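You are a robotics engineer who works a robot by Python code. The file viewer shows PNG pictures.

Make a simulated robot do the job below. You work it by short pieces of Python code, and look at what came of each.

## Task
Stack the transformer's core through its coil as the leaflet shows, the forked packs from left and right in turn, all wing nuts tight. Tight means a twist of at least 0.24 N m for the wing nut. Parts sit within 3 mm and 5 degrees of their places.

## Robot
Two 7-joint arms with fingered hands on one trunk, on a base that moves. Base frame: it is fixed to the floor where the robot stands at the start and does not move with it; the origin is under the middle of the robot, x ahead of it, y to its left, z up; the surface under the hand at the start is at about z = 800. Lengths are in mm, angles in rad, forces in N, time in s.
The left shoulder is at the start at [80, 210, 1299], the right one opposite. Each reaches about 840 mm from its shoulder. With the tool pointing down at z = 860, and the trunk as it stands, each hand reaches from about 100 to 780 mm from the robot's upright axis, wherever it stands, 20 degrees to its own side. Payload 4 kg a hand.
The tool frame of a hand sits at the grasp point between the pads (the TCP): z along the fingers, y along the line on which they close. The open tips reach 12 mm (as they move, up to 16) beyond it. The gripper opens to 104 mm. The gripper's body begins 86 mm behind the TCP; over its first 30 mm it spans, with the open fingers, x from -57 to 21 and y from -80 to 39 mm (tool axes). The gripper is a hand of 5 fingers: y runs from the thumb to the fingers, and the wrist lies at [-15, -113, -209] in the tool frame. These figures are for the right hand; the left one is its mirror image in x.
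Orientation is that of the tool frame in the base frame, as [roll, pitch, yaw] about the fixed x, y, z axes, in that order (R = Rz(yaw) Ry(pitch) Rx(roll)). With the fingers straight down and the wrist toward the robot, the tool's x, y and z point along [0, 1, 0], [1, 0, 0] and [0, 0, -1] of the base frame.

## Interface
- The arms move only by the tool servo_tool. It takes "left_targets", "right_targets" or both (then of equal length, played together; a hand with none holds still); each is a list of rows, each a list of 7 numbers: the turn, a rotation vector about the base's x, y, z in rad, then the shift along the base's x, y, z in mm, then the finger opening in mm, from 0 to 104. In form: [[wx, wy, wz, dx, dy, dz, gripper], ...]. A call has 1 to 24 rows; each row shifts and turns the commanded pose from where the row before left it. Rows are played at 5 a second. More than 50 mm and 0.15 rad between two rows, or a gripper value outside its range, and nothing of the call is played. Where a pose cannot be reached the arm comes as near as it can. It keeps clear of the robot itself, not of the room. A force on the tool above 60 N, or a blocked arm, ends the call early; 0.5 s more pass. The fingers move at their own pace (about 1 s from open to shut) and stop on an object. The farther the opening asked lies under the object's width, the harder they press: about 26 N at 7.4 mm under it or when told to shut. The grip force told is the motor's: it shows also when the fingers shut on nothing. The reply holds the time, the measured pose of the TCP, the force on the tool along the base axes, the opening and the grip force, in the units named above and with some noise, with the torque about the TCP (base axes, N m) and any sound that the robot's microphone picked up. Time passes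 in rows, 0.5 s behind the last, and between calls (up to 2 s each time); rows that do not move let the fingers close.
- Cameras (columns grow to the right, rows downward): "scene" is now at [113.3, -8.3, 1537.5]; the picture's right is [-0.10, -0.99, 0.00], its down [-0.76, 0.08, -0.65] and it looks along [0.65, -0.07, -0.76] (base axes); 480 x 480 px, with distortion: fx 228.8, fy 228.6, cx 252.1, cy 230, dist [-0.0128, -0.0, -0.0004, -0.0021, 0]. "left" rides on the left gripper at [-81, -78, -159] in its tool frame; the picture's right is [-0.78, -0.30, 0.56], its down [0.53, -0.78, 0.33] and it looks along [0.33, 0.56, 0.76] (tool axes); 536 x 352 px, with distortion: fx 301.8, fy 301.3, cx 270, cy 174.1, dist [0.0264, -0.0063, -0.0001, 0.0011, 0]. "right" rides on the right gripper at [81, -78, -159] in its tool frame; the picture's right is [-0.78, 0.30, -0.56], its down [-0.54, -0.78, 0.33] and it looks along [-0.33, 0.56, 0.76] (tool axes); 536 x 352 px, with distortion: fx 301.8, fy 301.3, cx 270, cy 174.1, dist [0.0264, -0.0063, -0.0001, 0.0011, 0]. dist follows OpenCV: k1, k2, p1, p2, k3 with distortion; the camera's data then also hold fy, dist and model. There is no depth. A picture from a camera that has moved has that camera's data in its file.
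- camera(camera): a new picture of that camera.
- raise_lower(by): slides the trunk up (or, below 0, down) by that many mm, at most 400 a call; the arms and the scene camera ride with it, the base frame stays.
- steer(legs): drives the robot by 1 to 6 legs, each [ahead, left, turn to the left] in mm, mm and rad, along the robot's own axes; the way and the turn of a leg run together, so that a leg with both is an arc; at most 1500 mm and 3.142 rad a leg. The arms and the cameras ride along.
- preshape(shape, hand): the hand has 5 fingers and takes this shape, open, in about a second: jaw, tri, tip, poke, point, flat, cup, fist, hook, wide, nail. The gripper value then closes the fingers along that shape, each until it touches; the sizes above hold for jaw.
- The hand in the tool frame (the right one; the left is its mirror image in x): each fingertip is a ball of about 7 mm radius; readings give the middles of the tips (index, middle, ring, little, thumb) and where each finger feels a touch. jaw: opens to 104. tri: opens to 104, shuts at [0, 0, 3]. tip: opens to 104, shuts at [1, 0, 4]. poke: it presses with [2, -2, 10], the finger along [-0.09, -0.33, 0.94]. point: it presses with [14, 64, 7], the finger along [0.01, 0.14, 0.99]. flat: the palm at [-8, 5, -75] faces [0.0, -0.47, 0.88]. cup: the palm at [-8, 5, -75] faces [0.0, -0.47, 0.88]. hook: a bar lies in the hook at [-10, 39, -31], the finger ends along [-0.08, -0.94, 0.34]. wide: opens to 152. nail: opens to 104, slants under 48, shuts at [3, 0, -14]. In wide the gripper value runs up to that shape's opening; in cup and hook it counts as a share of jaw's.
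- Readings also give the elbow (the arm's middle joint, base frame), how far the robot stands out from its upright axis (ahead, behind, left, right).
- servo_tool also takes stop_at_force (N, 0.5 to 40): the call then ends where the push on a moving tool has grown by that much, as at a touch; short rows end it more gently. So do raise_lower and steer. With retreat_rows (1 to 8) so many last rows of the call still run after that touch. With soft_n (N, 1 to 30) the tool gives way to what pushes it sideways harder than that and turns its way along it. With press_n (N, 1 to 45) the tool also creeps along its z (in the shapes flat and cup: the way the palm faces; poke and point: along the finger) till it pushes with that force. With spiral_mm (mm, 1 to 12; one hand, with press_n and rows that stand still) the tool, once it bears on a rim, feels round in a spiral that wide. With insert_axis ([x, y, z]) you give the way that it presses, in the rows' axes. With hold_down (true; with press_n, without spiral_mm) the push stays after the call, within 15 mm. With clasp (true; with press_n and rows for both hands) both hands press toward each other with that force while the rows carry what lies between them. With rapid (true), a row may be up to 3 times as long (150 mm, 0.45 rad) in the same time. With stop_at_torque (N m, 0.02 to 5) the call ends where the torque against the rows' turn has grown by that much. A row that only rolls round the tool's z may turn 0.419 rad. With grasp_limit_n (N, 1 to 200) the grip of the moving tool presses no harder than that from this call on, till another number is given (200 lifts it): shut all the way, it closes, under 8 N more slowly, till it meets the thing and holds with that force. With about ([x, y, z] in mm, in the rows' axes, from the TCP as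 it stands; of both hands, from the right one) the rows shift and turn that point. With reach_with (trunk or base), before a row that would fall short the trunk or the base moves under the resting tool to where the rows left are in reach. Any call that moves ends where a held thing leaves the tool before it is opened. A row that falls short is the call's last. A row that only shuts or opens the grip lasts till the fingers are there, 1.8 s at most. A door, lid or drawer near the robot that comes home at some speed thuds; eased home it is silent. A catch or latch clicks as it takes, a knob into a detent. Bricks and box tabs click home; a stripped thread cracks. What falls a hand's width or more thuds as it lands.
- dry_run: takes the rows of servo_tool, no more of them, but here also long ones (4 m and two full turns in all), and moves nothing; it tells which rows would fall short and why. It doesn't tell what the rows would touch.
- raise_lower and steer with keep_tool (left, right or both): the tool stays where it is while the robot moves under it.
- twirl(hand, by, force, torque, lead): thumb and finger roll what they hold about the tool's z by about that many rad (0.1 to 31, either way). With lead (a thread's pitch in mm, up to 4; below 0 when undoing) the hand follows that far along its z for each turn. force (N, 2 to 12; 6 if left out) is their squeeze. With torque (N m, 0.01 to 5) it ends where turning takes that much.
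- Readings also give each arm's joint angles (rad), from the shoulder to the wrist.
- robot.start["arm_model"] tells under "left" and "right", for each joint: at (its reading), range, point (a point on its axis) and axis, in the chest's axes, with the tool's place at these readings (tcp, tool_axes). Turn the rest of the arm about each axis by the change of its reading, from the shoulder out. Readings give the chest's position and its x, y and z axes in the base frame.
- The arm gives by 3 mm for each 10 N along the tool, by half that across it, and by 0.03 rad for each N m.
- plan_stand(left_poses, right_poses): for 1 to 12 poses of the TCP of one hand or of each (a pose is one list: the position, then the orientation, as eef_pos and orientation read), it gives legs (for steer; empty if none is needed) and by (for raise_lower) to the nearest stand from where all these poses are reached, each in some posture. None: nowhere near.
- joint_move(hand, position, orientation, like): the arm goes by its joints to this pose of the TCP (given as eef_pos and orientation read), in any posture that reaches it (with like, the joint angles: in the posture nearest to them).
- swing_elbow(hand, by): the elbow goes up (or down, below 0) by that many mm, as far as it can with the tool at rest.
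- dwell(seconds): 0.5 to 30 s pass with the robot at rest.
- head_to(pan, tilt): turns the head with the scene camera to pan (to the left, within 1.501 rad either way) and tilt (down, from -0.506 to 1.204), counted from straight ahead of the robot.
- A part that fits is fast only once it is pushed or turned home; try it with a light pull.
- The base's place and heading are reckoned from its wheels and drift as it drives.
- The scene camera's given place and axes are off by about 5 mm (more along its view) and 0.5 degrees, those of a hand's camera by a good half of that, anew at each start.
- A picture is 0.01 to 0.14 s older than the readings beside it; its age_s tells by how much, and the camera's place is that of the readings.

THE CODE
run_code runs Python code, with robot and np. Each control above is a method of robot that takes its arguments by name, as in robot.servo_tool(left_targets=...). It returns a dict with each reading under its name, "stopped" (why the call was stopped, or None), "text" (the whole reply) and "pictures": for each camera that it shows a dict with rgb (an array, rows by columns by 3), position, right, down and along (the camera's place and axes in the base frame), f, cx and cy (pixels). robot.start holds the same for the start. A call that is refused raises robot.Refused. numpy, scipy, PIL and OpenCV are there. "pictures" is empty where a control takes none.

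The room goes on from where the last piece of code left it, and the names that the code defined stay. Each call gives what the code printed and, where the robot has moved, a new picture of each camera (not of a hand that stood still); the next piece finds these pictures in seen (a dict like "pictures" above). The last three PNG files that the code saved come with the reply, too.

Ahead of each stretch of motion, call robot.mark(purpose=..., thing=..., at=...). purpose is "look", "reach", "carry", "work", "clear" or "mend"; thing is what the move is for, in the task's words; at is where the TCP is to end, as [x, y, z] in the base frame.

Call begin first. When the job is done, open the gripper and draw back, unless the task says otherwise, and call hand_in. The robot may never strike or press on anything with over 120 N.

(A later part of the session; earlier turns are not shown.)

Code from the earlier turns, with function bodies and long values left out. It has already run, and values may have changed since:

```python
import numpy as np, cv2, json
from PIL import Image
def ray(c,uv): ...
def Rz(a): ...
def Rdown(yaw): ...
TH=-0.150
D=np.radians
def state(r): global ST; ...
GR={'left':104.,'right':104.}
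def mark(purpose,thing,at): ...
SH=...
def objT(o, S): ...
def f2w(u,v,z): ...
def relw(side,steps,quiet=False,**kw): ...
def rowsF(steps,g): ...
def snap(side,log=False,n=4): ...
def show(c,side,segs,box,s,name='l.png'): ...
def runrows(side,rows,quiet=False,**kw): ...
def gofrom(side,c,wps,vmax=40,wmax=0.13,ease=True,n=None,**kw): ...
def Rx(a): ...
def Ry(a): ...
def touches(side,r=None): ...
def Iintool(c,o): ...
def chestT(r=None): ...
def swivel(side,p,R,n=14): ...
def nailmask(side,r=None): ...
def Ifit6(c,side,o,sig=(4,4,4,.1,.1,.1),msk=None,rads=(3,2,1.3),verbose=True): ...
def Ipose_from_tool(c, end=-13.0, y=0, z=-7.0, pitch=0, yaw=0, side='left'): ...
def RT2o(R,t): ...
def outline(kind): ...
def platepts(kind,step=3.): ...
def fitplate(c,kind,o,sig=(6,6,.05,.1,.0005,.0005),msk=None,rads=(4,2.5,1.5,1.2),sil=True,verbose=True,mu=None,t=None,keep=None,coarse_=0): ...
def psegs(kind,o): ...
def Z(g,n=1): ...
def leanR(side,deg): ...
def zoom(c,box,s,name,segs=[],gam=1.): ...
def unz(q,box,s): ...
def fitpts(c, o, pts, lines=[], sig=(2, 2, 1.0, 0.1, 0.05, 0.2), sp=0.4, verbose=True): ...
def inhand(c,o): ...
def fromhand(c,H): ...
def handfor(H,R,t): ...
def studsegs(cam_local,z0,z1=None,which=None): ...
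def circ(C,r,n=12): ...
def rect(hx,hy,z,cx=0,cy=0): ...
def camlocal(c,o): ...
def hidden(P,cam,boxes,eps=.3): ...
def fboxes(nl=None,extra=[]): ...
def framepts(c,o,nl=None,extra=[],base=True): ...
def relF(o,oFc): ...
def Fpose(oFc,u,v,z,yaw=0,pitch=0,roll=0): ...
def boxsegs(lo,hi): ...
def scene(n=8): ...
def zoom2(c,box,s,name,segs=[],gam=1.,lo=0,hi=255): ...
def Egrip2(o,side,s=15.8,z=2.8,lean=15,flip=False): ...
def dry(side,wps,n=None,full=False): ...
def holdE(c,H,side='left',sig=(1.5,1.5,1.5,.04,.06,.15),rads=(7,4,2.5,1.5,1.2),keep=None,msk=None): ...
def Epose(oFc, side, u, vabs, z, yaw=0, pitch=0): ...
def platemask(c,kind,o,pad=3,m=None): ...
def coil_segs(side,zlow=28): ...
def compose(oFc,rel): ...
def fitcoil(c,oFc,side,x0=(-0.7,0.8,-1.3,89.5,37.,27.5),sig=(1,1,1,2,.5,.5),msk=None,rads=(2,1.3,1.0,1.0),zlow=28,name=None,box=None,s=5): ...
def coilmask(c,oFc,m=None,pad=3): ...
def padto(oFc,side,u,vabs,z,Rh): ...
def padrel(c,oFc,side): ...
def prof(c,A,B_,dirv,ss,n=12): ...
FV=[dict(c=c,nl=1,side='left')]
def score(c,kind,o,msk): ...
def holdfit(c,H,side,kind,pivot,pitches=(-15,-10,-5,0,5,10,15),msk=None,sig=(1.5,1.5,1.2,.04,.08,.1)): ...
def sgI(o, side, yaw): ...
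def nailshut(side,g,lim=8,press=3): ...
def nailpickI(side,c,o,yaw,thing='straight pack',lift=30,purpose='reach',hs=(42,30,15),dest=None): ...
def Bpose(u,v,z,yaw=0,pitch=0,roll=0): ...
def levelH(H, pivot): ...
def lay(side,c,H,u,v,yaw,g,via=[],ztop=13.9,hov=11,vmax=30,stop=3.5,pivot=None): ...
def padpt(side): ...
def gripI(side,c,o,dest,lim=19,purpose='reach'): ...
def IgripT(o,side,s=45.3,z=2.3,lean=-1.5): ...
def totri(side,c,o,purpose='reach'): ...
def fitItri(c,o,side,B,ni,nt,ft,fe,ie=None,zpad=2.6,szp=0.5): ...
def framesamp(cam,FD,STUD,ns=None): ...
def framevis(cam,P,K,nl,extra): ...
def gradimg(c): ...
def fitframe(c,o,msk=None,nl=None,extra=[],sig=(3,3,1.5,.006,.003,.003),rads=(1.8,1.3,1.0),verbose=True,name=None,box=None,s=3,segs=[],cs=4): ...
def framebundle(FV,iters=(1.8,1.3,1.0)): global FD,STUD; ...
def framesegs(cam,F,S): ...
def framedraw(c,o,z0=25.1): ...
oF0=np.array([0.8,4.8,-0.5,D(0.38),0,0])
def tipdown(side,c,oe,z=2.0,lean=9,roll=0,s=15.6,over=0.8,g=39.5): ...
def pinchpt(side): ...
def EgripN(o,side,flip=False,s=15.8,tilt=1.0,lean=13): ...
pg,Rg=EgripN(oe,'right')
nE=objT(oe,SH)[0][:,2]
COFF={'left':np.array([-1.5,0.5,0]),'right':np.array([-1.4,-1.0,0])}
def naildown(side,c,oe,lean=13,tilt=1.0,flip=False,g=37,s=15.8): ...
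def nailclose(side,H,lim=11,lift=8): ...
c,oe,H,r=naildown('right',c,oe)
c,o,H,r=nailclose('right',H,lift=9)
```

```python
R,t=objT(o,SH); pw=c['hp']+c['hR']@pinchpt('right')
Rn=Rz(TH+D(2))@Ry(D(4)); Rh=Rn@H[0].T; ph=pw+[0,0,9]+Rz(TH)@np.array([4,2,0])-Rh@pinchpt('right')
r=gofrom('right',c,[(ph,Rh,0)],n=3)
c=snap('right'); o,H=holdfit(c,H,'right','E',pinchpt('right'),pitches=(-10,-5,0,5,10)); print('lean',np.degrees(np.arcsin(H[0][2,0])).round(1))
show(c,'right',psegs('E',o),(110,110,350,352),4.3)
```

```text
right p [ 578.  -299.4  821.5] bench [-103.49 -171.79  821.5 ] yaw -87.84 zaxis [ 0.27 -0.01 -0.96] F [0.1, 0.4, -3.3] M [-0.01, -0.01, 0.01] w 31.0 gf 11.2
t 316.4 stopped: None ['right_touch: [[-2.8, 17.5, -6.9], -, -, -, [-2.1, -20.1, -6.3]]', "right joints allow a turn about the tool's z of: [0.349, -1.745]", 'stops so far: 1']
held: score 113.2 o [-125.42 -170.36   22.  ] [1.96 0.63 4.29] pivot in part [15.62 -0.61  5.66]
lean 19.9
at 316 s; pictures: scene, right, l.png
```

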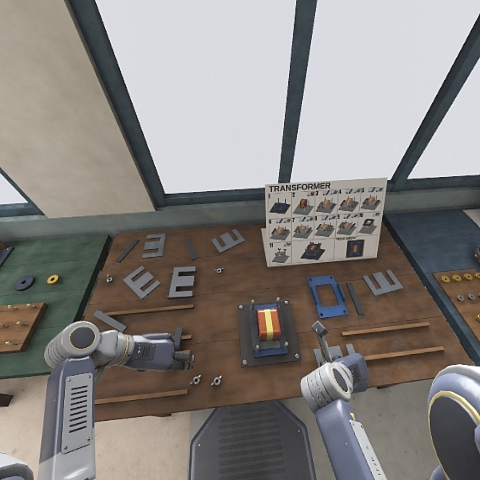

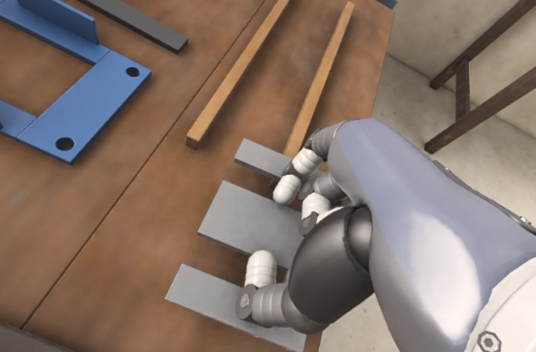

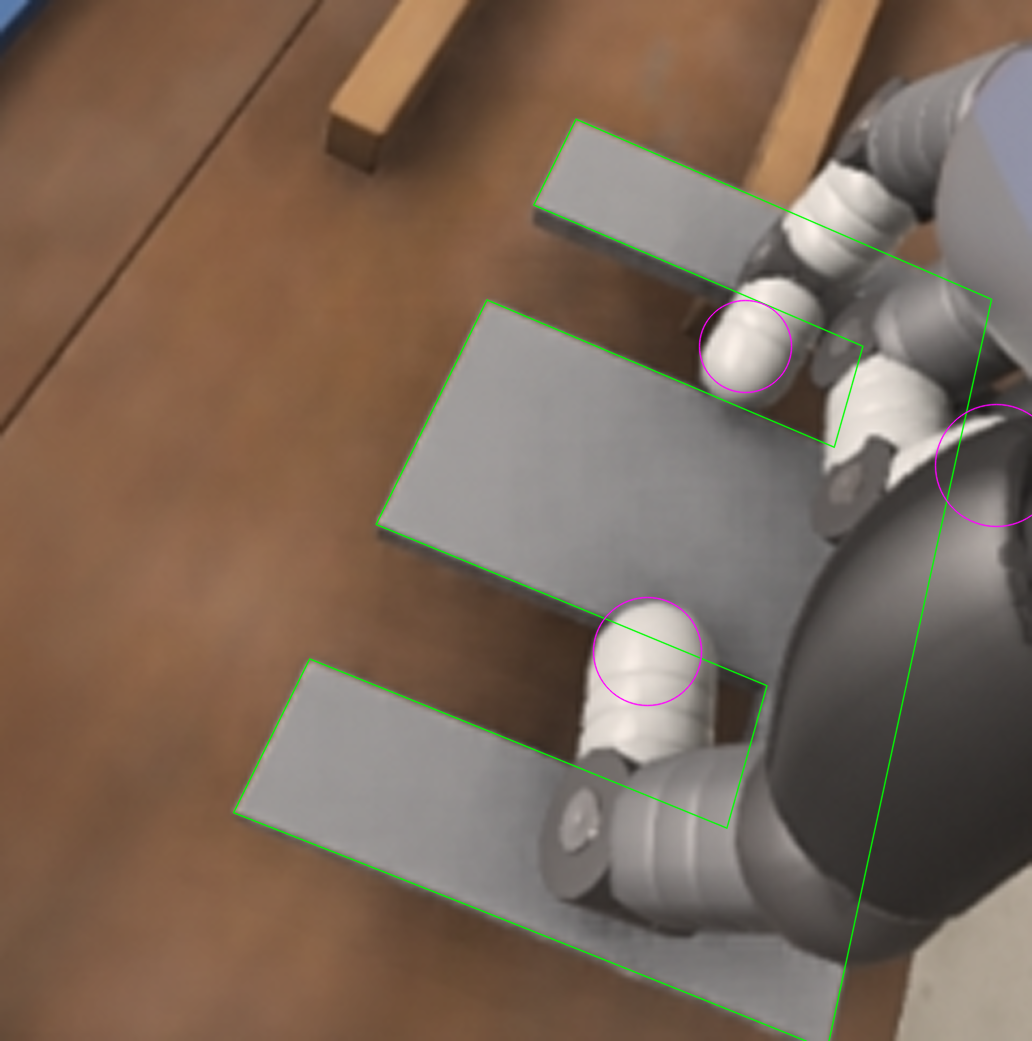

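```python
ZL=lambda n: 25.1+6*(n-1)
def holdEN(c,H,side,msk=None):
    o,H=holdfit(c,H,side,'E',pinchpt(side),pitches=(-3,0,3),msk=msk); print('lean',np.degrees(np.arcsin(H[0][2,0])).round(1)); return o,H
def fitcoil2(c,oFc,side,nl,msk=None,x0=None,name=None,box=None,s=4):
    x0=x0 if x0 is not None else COIL
    return fitcoil(c,oFc,side,x0=(x0[0],x0[1],x0[2],88.0,36.9,27.5),sig=(1,1,1,.7,.15,.15),msk=msk,zlow=ZL(nl+1)+3,name=name,box=box,s=s)
COIL=[-0.3,0.3,-1.1]
pv,Rv=handfor(H,*Bpose(-52,-168,30,52))
p1,R1_=handfor(H,*Epose(oF0,'right',0,128,ZL(2)+3,0)); p2,_=handfor(H,*Epose(oF0,'right',0,112,ZL(2)+3,0))
wps=[(pv,Rv,0),(p1,R1_,0),(p2,R1_,0)]
dry('right',wps+[(handfor(H,*Epose(oF0,'right',0,55,ZL(2)+2,0))[0],R1_,0)])
r=gofrom('right',c,wps,vmax=22,wmax=0.13)
c=snap('right'); o,H=holdEN(c,H,'right')
mk=platemask(c,'E',o,m=nailmask('right'))
oFc=fitframe(c,oF0,mk,nl=2,name='l.png',box=(0,20,350,352),s=3.6,segs=psegs('E',o)); print(relF(o,oFc))
xc=fitcoil2(c,oFc,'right',1,mk,name='r.png',box=(0,0,230,260),s=4)
```

```text
every row is in reach
right p [ 695.7 -231.8  834.5] bench [  2.79 -87.36 834.5 ] yaw 0.73 zaxis [ 0.03  0.33 -0.94] F [0.0, -0.3, -3.5] M [0.01, 0.02, -0.01] w 31.1 gf 10.9
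t 319.8 stopped: None ['right_touch: [[-3.3, 18.2, -7.5], -, -, -, [-2.9, -20.3, -6.7]]', "right joints allow a turn about the tool's z of: [1.92, -0.524]", 'stops so far: 1']
held: score 98.7 o [   1.77 -109.03   34.64] [90.51  0.37  0.89] pivot in part [15.91 -0.52  5.89]
lean 20.7
frame [ 0.39  5.11 -0.44] [ 0.24  0.13 -0.06] n 137 / 151 med 0.18 sd [0.06 0.13 0.23]
[   0.94 -114.07   35.34   90.28    1.02    0.44]
coil [ 0.08 -0.21 -1.32 86.86 36.73 27.56] n 116 med 0.2 sd [0.21 0.2  0.08 0.36 0.12 0.1 ]
at 320 s; pictures: scene, right, l.png, r.png
```

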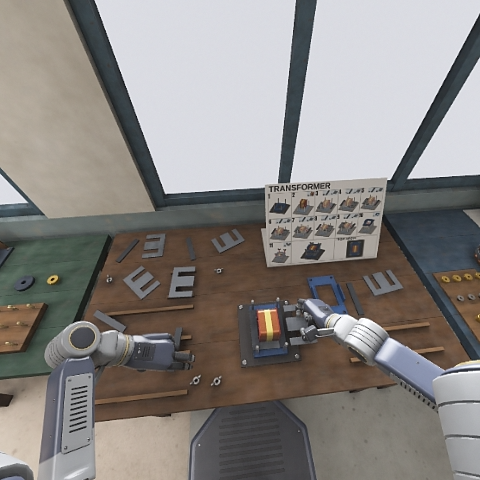

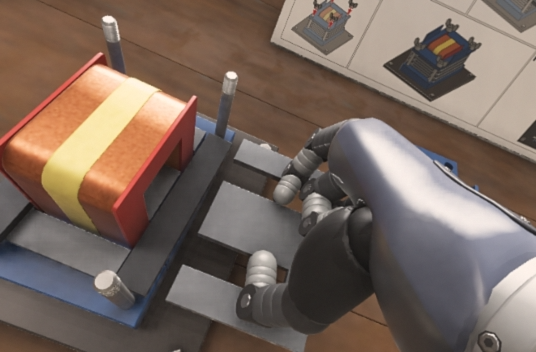

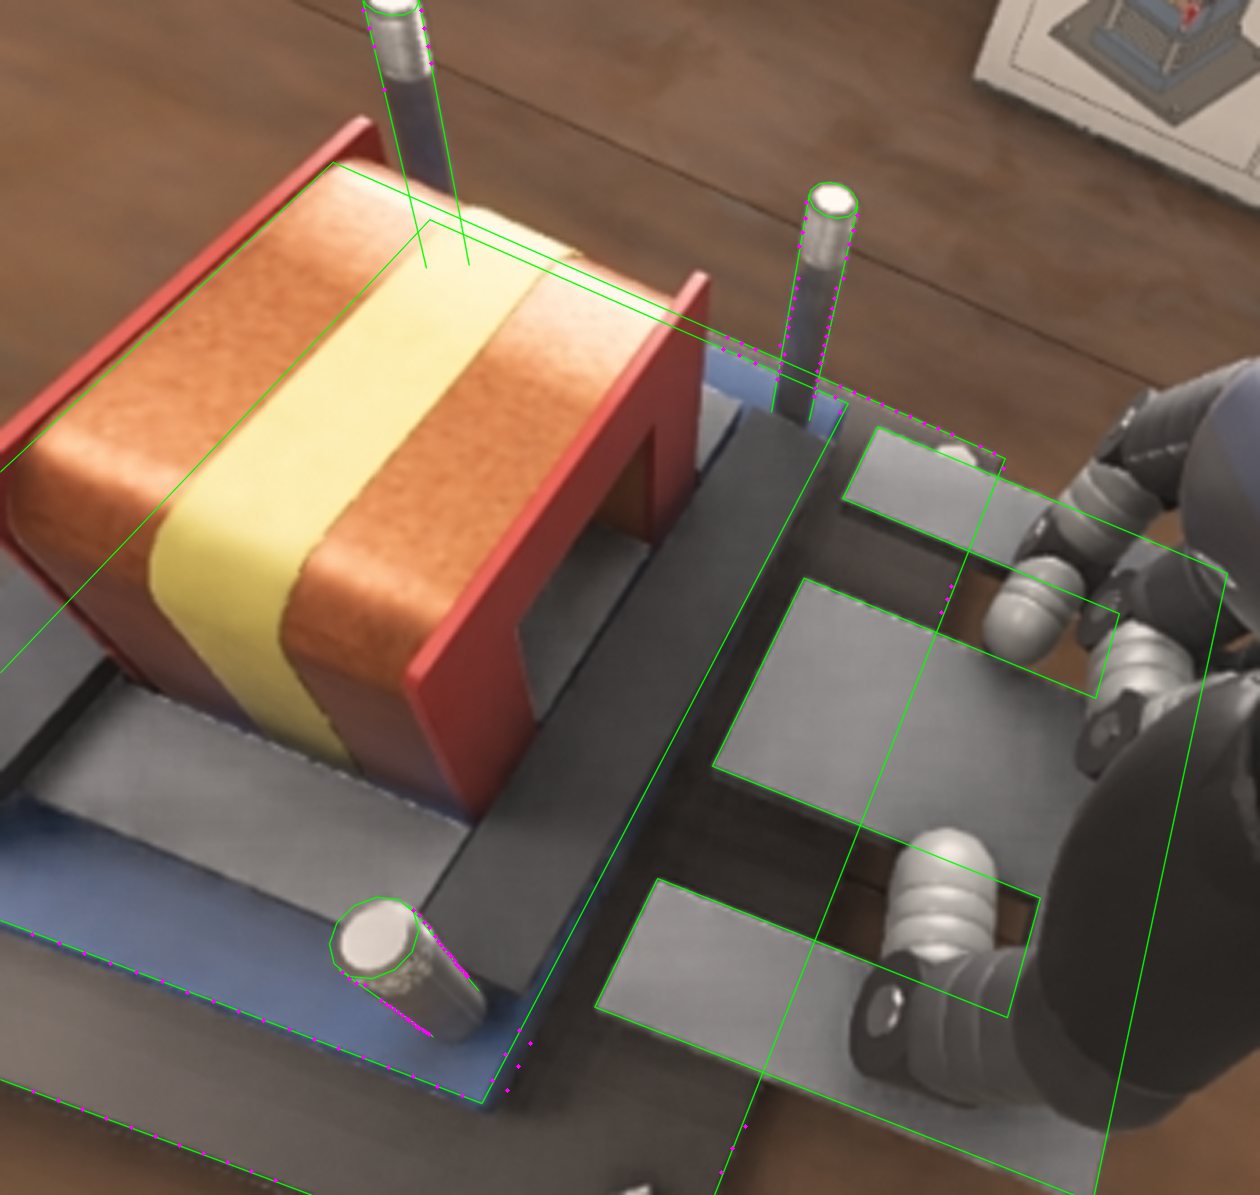

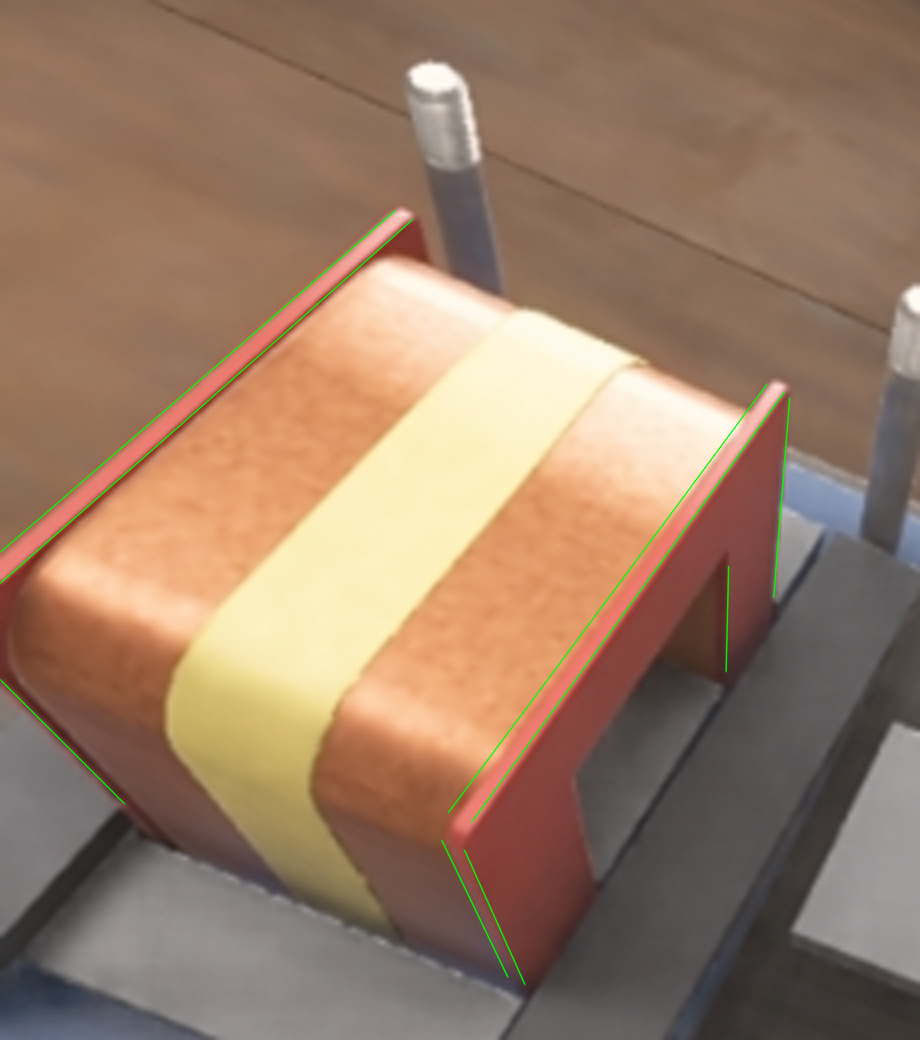

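```python
FV.append(dict(c=c,nl=2,side='right',msk=mk))
RF,tF=objT(oFc,SH)
def onv(c,q,oFc,v):
    RF,tF=objT(oFc,SH); d=RF.T@ray(c,np.array(q,float)); p=RF.T@(c['position']-tF); return p+d*(v-p[1])/d[1]
for q in [(728,552),(577,776),(725,685),(597,882)]: print(onv(c,unz(q,(0,0),4),oFc,-27.7))
COIL=list(xc[:3])
def slideE(side,c,H,oFc,n,u0,u1,yaw,vend=54,dz=2.6,stop=2.5):
    p1,R1_=handfor(H,*Epose(oFc,side,u0,103,ZL(n)+dz+.4,yaw)); p2,_=handfor(H,*Epose(oFc,side,u1,vend,ZL(n)+dz,yaw))
    r=gofrom(side,c,[(p1,R1_,0),(p2,R1_,0)],vmax=5,stop_at_force=stop)
    return r
def lookE(side,H,n):
    c=snap(side); o=fromhand(c,H)
    oFc=fitframe(c,oF0,platemask(c,'E',o,m=nailmask(side)),nl=n)
    o,H=holdfit(c,H,side,'E',pinchpt(side),pitches=(0,),msk=coilmask(c,oFc,nailmask(side)),sig=(1.5,1.5,1.,.03,.03,.06))
    rel=relF(o,oFc); print('E in frame',rel); return c,o,H,oFc,rel
r=slideE('right',c,H,oFc,2,-0.8,-0.5,-0.4)
c,o,H,oFc,rel=lookE('right',H,2)
zoom(c,(70,60,350,352),4,'l.png',psegs('E',o),0.8)
```

```text
Traceback (most recent call last):
  File "code175", line 6, in <module>
    for q in [(728,552),(577,776),(725,685),(597,882)]: print(onv(c,unz(q,(0,0),4),oFc,-27.7))
                                                              ~~~^^^^^^^^^^^^^^^^^^^^^^^^^^^^
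  File "code175", line 5, in onv
    RF,tF=objT(oFc,SH); d=RF.T@ray(c,np.array(q,float)); p=RF.T@(c['position']-tF); return p+d*(v-p[1])/d[1]
                          ~~~~^~~~~~~~~~~~~~~~~~~~~~~~~
ValueError: matmul: Input operand 1 has a mismatch in its core dimension 0, with gufunc signature (n?,k),(k,m?)->(n?,m?) (size 1 is different from 3)
at 320 s; pictures: none, as the robot has not moved
```

```python
import inspect
c=snap('right'); Image.fromarray(c['rgb']).resize((1072,704),Image.LANCZOS).save('l.png')
print(relF(o,oFc), xc, GR, ST['right_fingertips'], ST['right_gripper_width'], ST['right_gripper_force'])
```

```text
[   0.94 -114.07   35.34   90.28    1.02    0.44] [ 0.08 -0.21 -1.32 86.86 36.73 27.56] {'left': 104, 'right': 0.0} [[1.7, 23.1, -13.8], [-9.7, -2.7, -59.4], [-25.9, -4.3, -65.6], [-36.7, -4.6, -71.2], [1.1, -24.9, -13.7]] 31.1 10.9
at 320 s; pictures: l.png
```

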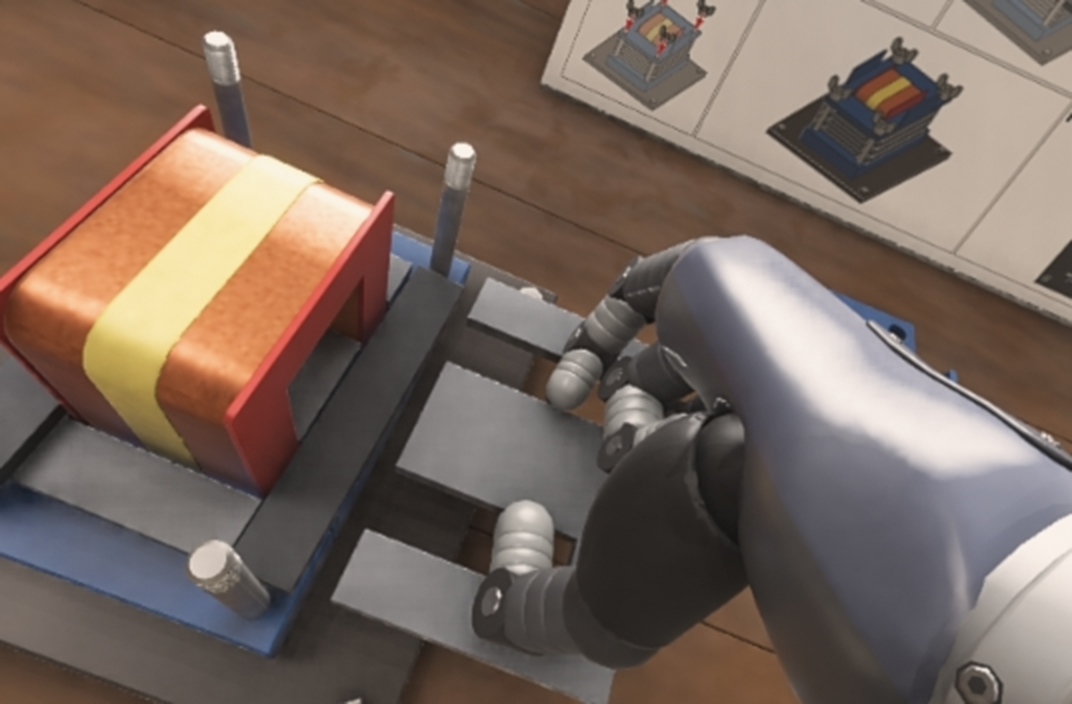

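```python
COIL=list(xc[:3])
def slideE(side,c,H,oFc,n,vend=55,u=-0.3,yaw=-0.4,dz=(3,2.6),vmax=5):
    p1,R1_=handfor(H,*Epose(oFc,side,u,103,ZL(n)+dz[0],yaw)); p2,_=handfor(H,*Epose(oFc,side,u,vend,ZL(n)+dz[1],yaw))
    mark('carry','forked pack',p2)
    r=gofrom(side,c,[(p1,R1_,GR[side]),(p2,R1_,GR[side])],vmax=vmax,stop_at_force=2.5); touches(side,r)
    return r
def lookE(side,H,oFc,n,held=True,name='l.png'):
    c=snap(side); o=fromhand(c,H); m=platemask(c,'E',o,m=nailmask(side))
    oFc=fitframe(c,oFc,m,nl=n)
    m2=coilmask(c,oFc,nailmask(side))
    o,H=holdfit(c,H,side,'E',pinchpt(side),pitches=(-3,0,3),msk=m2)
    print('rel',relF(o,oFc))
    show(c,side,psegs('E',o)+framedraw(c,oFc),(0,0,400,352),3,name)
    return c,o,H,oFc
r=slideE('right',c,H,oFc,2,vend=56,u=-0.5)
c,o,H,oFc=lookE('right',H,oFc,2)
```

```text
right p [ 703.1 -172.4  831.9] bench [  1.23 -27.53 831.9 ] yaw 0.16 zaxis [ 0.05  0.35 -0.94] F [1.0, -0.1, -3.5] M [0.01, -0.01, 0.02] w 30.7 gf 10.9
t 322.7 stopped: None ['right_touch: [[-2.7, 18.7, -7.2], -, -, -, [-1.9, -19.4, -7.3]]', "right joints allow a turn about the tool's z of: [1.92, -0.698]", 'stops so far: 1']
  touch 0 [-2.7, 18.7, -7.2] bench [ 19.97 -32.53 837.61]
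  touch 4 [-1.9, -19.4, -7.3] bench [-18.13 -31.92 838.15]
frame [-0.05  3.49 -2.04] [ 0.35  0.06 -0.3 ] n 160 / 172 med 0.19 sd [0.06 0.13 0.37]
held: score 30.7 o [ -1.15 -51.19  30.79] [89.9   1.01 -3.25] pivot in part [15.54 -0.1   5.52]
rel [ -1.26 -54.64  32.9   89.51  -3.19   1.31]
at 323 s; pictures: scene, right, l.png
```

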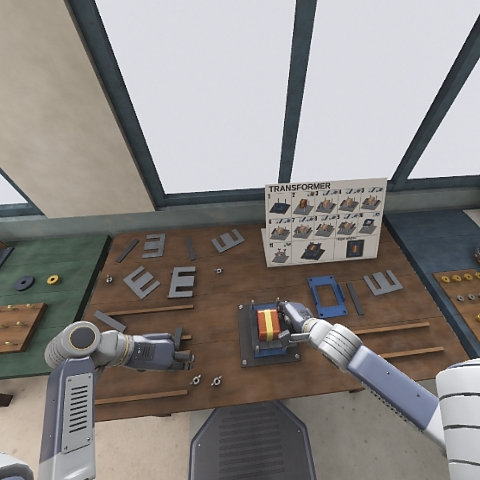

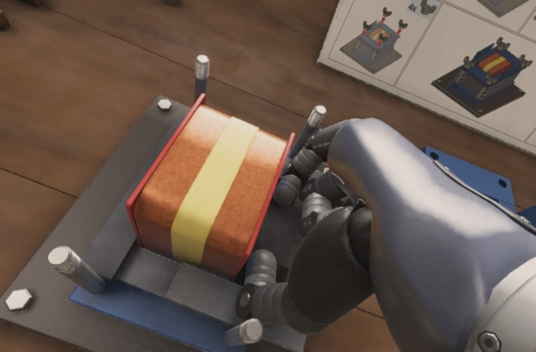

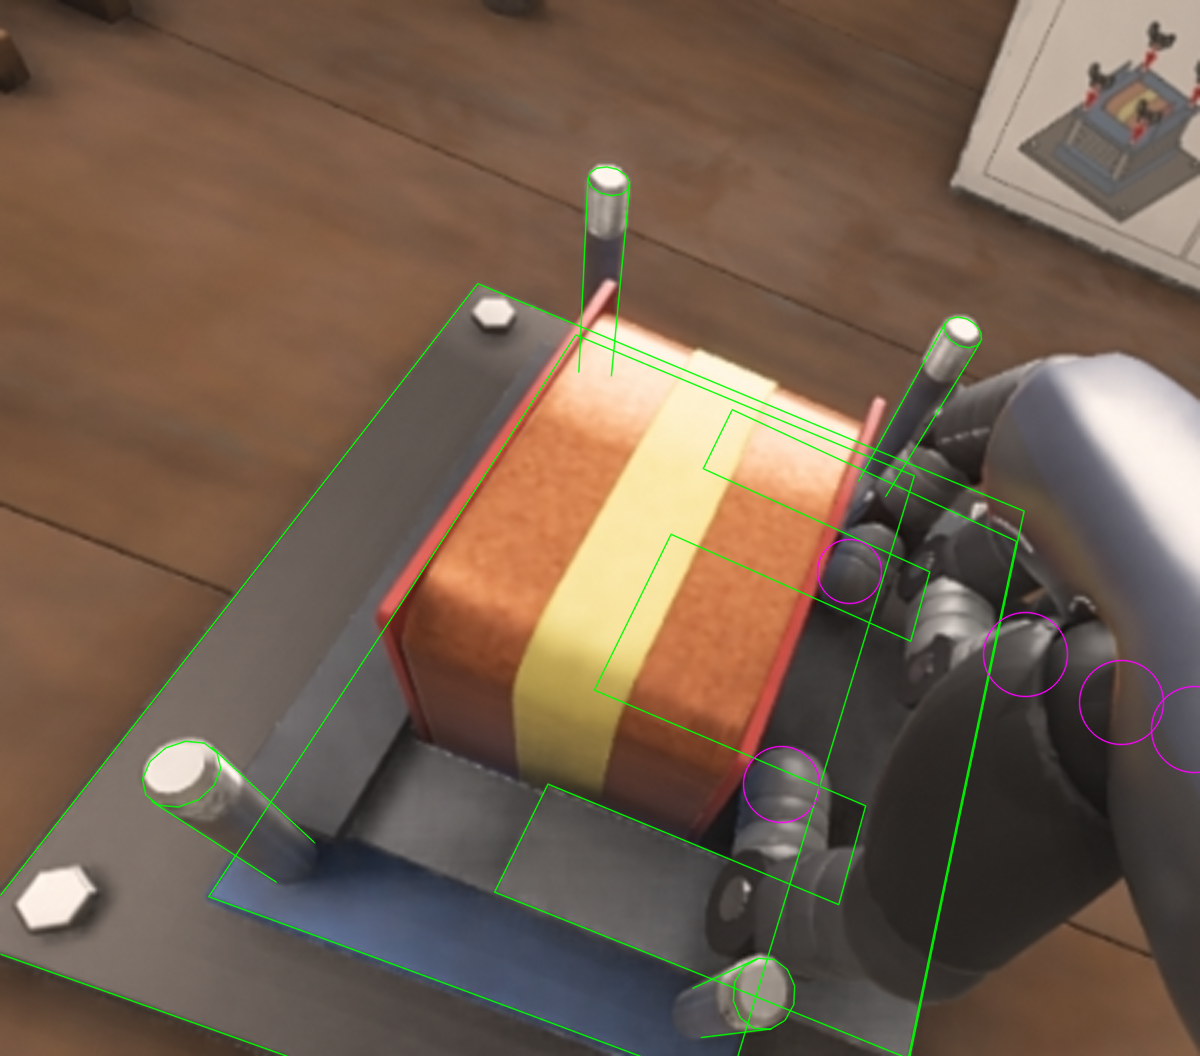

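```python
side='right'
r=relw(side,[(0,0,-1.5),(0,0,-1.5),(0,0,-1.0)],stop_at_force=2.5)
r=runrows(side,Z(37,2))
c=snap(side); print(r['right_fingertips'],r.get('right_touch'))
o=fitplate(c,'E',fromhand(c,H),sig=(1.5,1.5,1.2,.03,.08,.05),msk=coilmask(c,oFc,nailmask(side))); print(relF(o,oFc))
show(c,side,psegs('E',o)+framedraw(c,oFc),(0,0,400,352),3)
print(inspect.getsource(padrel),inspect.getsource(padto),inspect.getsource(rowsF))
```

```text
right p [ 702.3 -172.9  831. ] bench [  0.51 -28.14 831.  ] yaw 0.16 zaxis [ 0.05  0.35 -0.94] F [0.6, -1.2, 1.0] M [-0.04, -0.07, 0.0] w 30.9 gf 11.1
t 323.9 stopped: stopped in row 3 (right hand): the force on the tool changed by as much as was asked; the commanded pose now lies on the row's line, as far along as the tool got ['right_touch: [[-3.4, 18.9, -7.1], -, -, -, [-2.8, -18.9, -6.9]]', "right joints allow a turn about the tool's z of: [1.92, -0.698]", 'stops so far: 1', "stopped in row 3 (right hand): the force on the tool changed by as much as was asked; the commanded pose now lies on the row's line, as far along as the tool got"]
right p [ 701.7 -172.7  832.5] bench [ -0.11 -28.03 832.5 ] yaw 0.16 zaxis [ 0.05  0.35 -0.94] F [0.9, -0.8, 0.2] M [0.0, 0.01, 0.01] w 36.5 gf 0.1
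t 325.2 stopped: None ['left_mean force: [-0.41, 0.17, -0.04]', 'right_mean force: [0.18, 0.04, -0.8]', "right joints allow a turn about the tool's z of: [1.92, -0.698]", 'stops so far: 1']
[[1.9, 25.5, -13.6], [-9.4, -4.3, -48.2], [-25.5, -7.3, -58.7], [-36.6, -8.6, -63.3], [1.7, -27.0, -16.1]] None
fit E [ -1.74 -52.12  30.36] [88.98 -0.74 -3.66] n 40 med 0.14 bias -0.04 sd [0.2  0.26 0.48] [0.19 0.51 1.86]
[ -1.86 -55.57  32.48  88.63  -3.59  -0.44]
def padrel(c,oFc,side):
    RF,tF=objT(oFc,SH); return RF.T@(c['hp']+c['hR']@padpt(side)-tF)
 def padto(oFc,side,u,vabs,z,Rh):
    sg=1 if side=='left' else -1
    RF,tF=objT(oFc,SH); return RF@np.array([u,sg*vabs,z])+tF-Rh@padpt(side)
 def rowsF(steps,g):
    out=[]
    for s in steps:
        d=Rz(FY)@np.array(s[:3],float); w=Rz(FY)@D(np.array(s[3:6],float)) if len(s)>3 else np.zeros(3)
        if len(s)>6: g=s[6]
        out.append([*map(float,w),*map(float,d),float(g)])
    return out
at 325 s; pictures: scene, right, l.png
```

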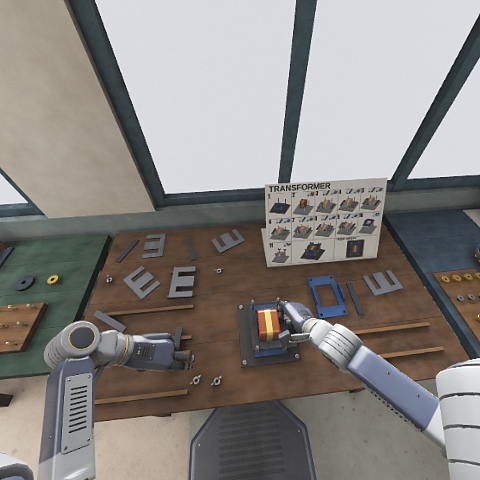

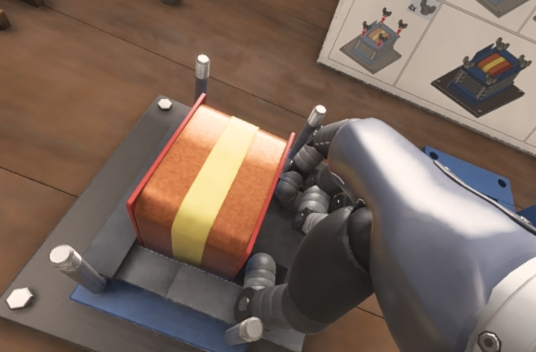

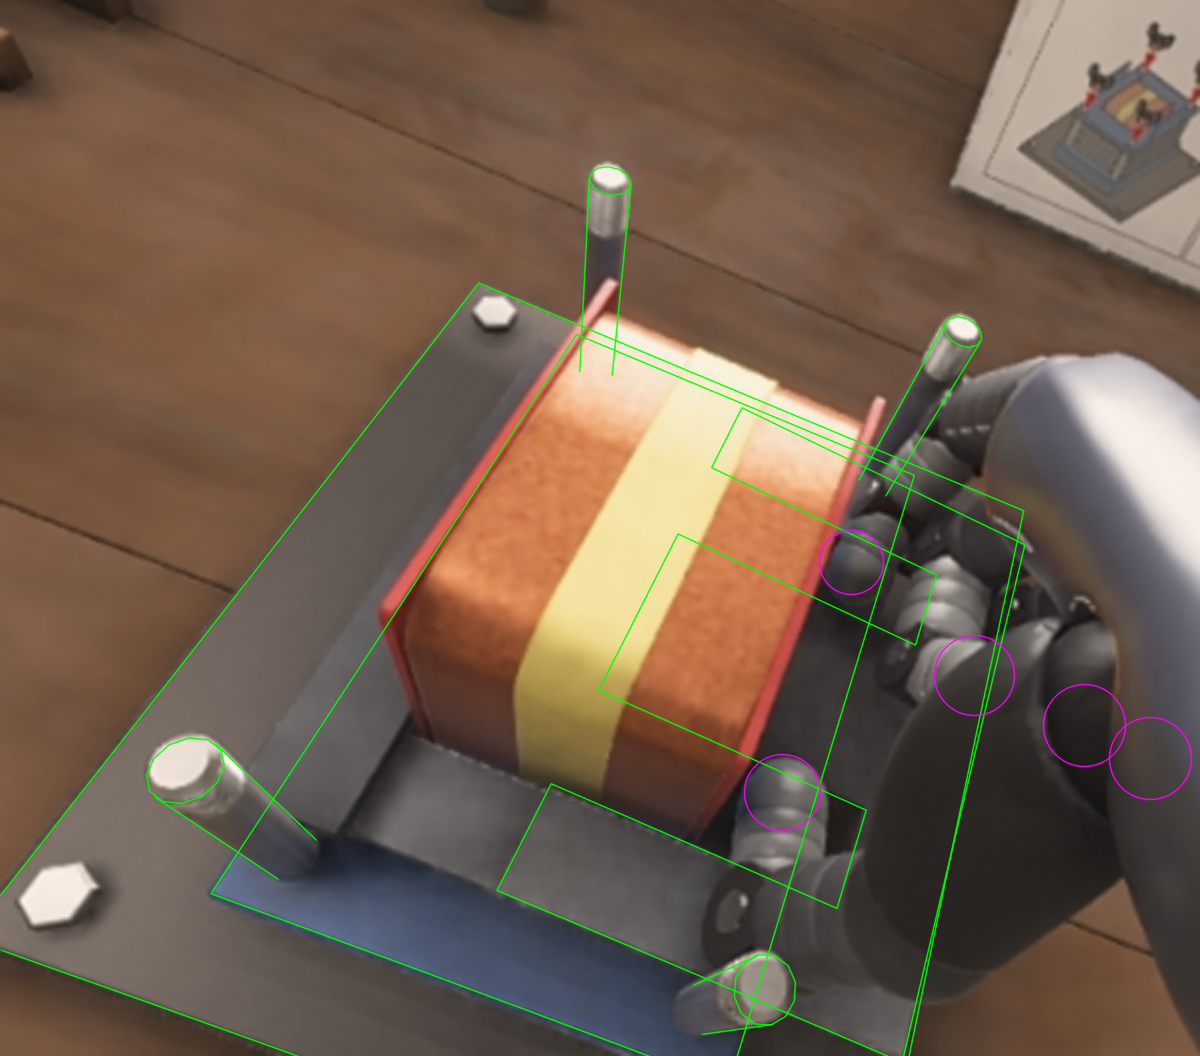

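```python
def ballmid(side):
    T=np.array(ST[side+'_fingertips']); return (T[0]+T[4])/2+COFF[side]
def ballsrel(c,oFc,side):
    RF,tF=objT(oFc,SH); T=np.array(ST[side+'_fingertips'])
    return np.array([RF.T@(c['hp']+c['hR']@(T[i]+COFF[side])-tF) for i in (0,4)])
def ballto(oFc,side,u,vabs,z,Rh):
    sg=1 if side=='left' else -1
    RF,tF=objT(oFc,SH); return RF@np.array([u,sg*vabs,z])+tF-Rh@ballmid(side)
def squareR(c,oFc,side):
    # turn the hand about the vertical so that the line of the two tips is parallel to the spine's place
    b=ballsrel(c,oFc,side); d=b[0]-b[1]; a=np.arctan2(d[1],d[0]); a=(a+np.pi/2)%np.pi-np.pi/2
    return Rz(-a)@c['hR'],np.degrees(a)
b=ballsrel(c,oFc,side); print(b,COFF)
Rh,a=squareR(c,oFc,side); print(a)
m=b.mean(0); g=GR[side]
wps=[(ballto(oFc,side,m[0],abs(m[1])+2,m[2]+9,c['hR']),c['hR'],g),(ballto(oFc,side,0,abs(m[1])+14,m[2]+13,Rh),Rh,g),(ballto(oFc,side,0,84,m[2]+11,Rh),Rh,g),(ballto(oFc,side,0,91,m[2]+2,Rh),Rh,g),(ballto(oFc,side,0,90,ZL(2)+1,Rh),Rh,g)]
mark('work','forked pack',ballto(oFc,side,0,54.6,ZL(2)+1,Rh))
r=gofrom(side,c,wps,vmax=14)
c=snap(side); 
o=fitplate(c,'E',o,sig=(1.5,1.5,1.2,.03,.03,.03),msk=coilmask(c,oFc,nailmask(side)))
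oFc=fitframe(c,oFc,platemask(c,'E',o,m=nailmask(side)),nl=2); print(relF(o,oFc)); print(ballsrel(c,oFc,side))
show(c,side,psegs('E',o)+framedraw(c,oFc),(0,0,400,352),3)
```

```text
[[ 24.19 -37.63  46.58]
 [-28.28 -38.51  49.37]] {'left': array([-1.5,  0.5,  0. ]), 'right': array([-1.4, -1. ,  0. ])}
0.9665370158417446
right p [ 698.4 -224.9  817.9] bench [  4.43 -80.14 817.9 ] yaw -0.69 zaxis [ 0.06  0.35 -0.94] F [-0.4, 0.2, 0.4] M [0.0, -0.03, 0.0] w 36.5 gf 0.0
t 327.3 stopped: None ["right joints allow a turn about the tool's z of: [2.094, -1.92]", 'stops so far: 1']
fit E [ -1.42 -51.49  30.07] [89.5  -0.36 -0.26] n 138 med 0.07 bias 0.02 sd [0.07 0.05 0.23] [0.05 0.14 0.35]
frame [-0.47  3.66 -0.8 ] [ 0.27 -0.06 -0.26] n 114 / 132 med 0.15 sd [0.06 0.1  0.25]
[ -1.07 -55.18  30.82  89.23  -0.32  -0.1 ]
[[ 28.21 -89.36  30.74]
 [-24.29 -89.56  33.1 ]]
at 327 s; pictures: scene, right, l.png
```

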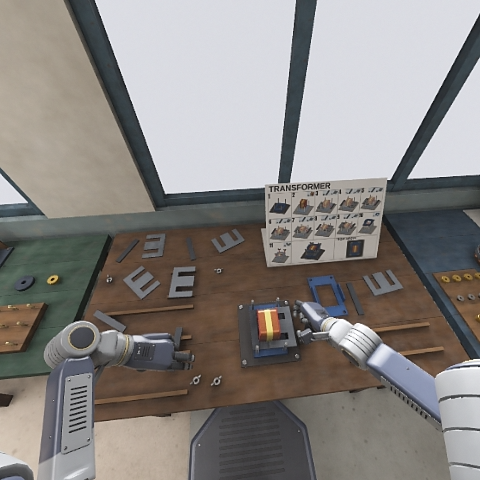

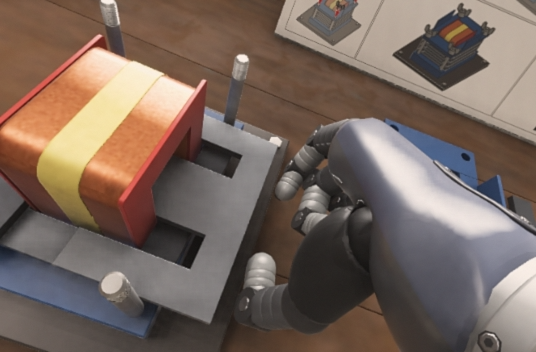

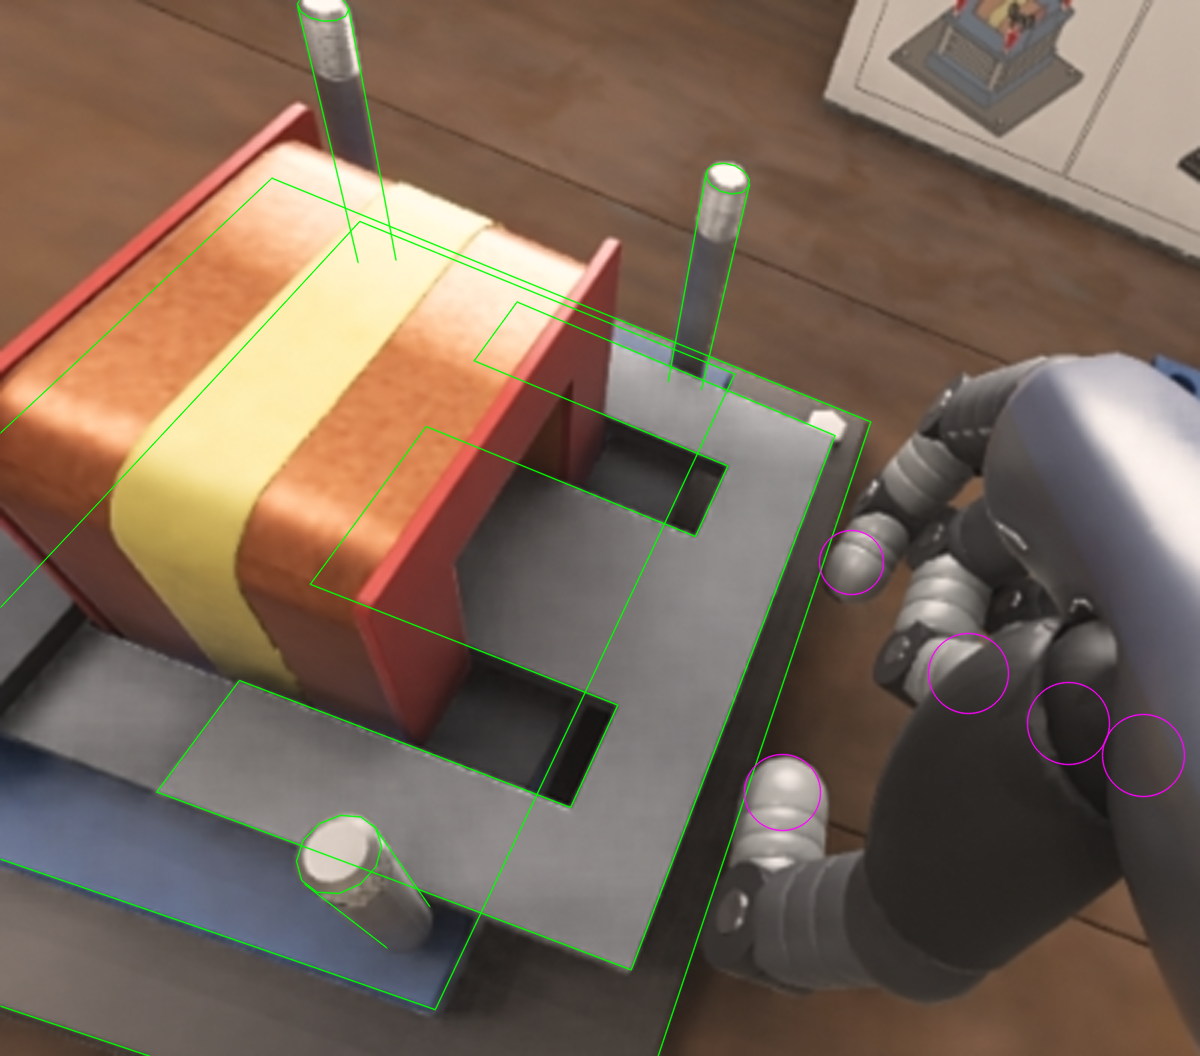

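```python
Rh,a=squareR(c,oFc,side)
r=gofrom(side,c,[(ballto(oFc,side,0.5,83,ZL(2)+1.5,Rh),Rh,g),(ballto(oFc,side,0,53.5,ZL(2)+1.0,Rh),Rh,g)],vmax=5,stop_at_force=6); touches(side,r)
c=snap(side)
o0=RT2o(*Epose(oFc,side,0,29.5,ZL(2)))
oFc=fitframe(c,oFc,platemask(c,'E',o0,m=nailmask(side)),nl=2); print(ballsrel(c,oFc,side))
o0=RT2o(*Epose(oFc,side,0,29.5,ZL(2)))
o=fitplate(c,'E',o0,sig=(1.5,3,.5,.03,.005,.005),msk=coilmask(c,oFc,nailmask(side))); print(relF(o,oFc))
show(c,side,psegs('E',o)+framedraw(c,oFc),(0,0,400,352),3)
```

```text
right p [ 701.5 -188.7  815.7] bench [  2.08 -43.88 815.7 ] yaw -1.17 zaxis [ 0.06  0.34 -0.94] F [-0.7, -1.3, 0.9] M [-0.01, -0.02, 0.04] w 36.7 gf 0.0
t 329.5 stopped: None ['right_touch: [-, -, -, -, [8.6, -22.9, -10.1]]', "right joints allow a turn about the tool's z of: [1.92, -0.873]", 'stops so far: 1']
  touch 4 [8.6, -22.9, -10.1] bench [-20.74 -38.89 828.13]
frame [-0.54  4.46 -1.32] [ 0.34 -0.04 -0.25] n 163 / 177 med 0.2 sd [0.06 0.09 0.23]
[[ 25.89 -54.46  30.46]
 [-27.42 -54.35  31.87]]
fit E [ -0.9  -24.22  29.95] [88.17 -0.15 -0.02] n 51 med 0.05 bias 0.06 sd [0.12 0.08 0.33] [0.1  0.17 0.27]
[ -0.39 -28.7   31.25  87.82  -0.05   0.1 ]
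at 330 s; pictures: scene, right, l.png
```

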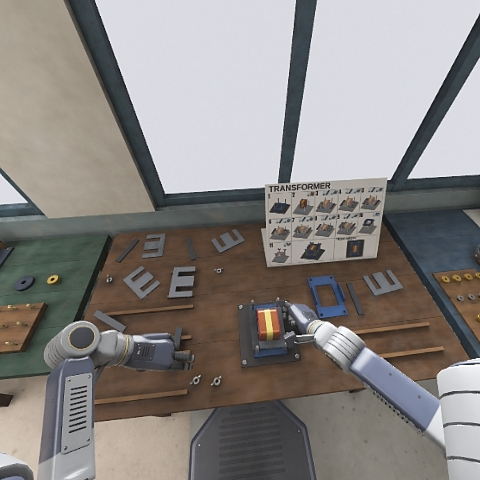

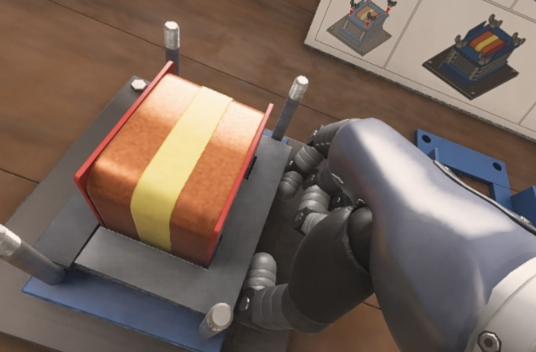

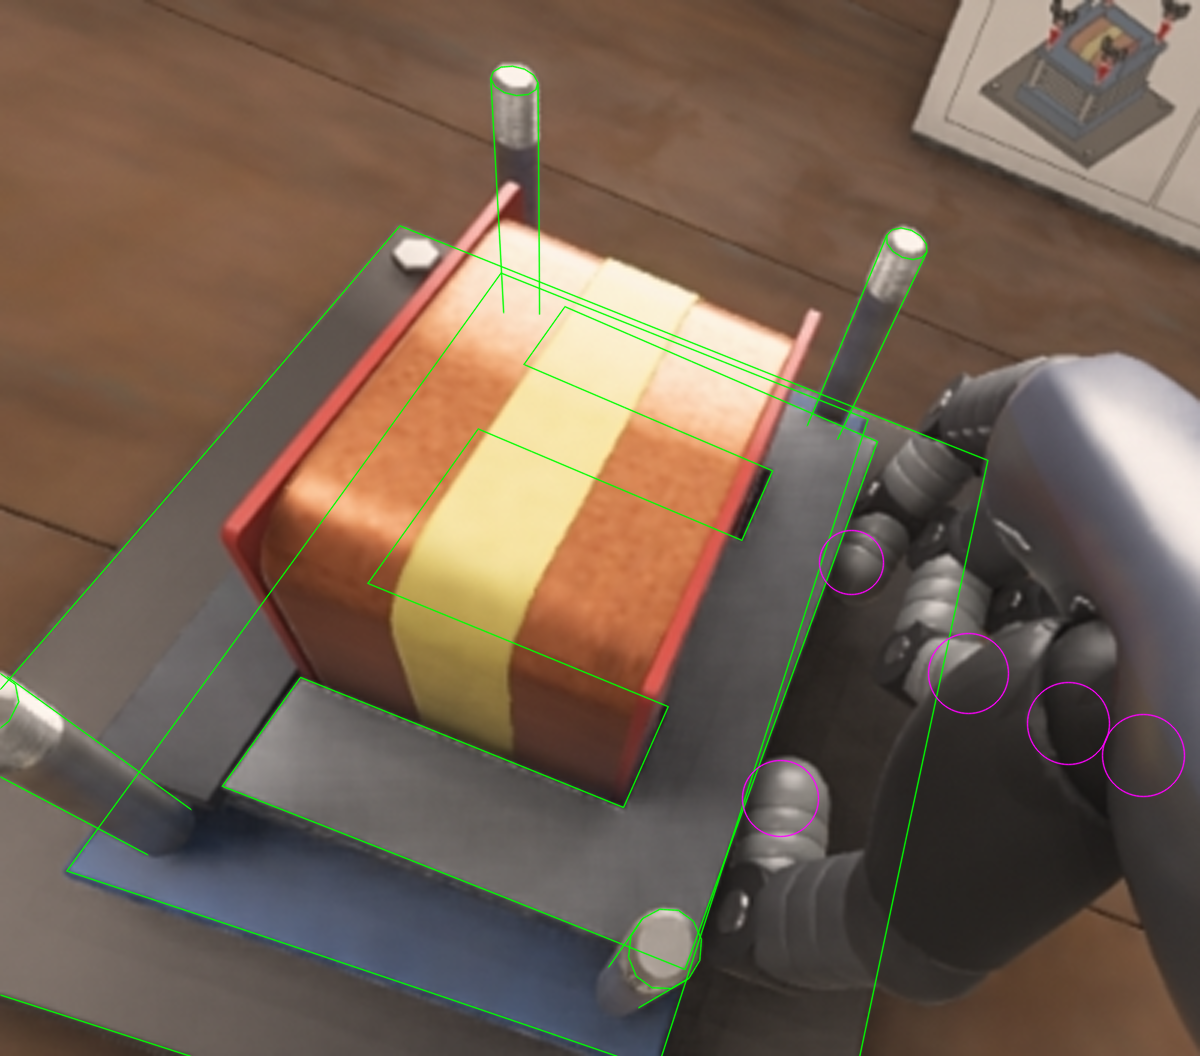

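```python
R2=Rz(D(3.8))@c['hR']
r=gofrom(side,c,[(ballto(oFc,side,-0.5,54.0,ZL(2)+1.0,R2),R2,g)],n=3,stop_at_force=6); touches(side,r)
def lookhome(side,oFc,n,name='l.png'):
    c=snap(side)
    o0=RT2o(*Epose(oFc,side,0,29.2,ZL(n)))
    oFc=fitframe(c,oFc,platemask(c,'E',o0,m=nailmask(side)),nl=n); print('balls',ballsrel(c,oFc,side))
    o0=RT2o(*Epose(oFc,side,0,29.2,ZL(n)))
    o=fitplate(c,'E',o0,sig=(1.5,3,.5,.03,.005,.005),msk=coilmask(c,oFc,nailmask(side))); print('rel',relF(o,oFc))
    show(c,side,psegs('E',o)+framedraw(c,oFc),(0,0,400,352) if side=='right' else (136,0,536,352),3,name)
    return c,o,oFc
c,o,oFc=lookhome(side,oFc,2)
```

```text
right p [ 699.3 -188.4  818.6] bench [ -0.14 -43.91 818.6 ] yaw 2.43 zaxis [ 0.03  0.35 -0.94] F [0.4, -2.4, 0.5] M [0.03, -0.02, -0.05] w 36.8 gf 0.1
t 331.1 stopped: None ['right_touch: [[6.0, 24.9, -10.2], -, -, -, -]', "right joints allow a turn about the tool's z of: [2.094, -0.698]", 'stops so far: 1']
  touch 0 [6.0, 24.9, -10.2] bench [ 24.69 -40.81 830.17]
frame [-0.33  3.99 -1.19] [ 0.38  0.   -0.27] n 165 / 183 med 0.18 sd [0.05 0.09 0.25]
balls [[ 25.32 -53.7   31.51]
 [-27.67 -54.43  33.9 ]]
fit E [ -0.79 -23.72  30.04] [88.76 -0.2  -0.07] n 51 med 0.05 bias 0.05 sd [0.12 0.09 0.33] [0.09 0.17 0.26]
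rel [ -0.5  -27.71  31.23  88.38  -0.06   0.07]
at 331 s; pictures: scene, right, l.png
```

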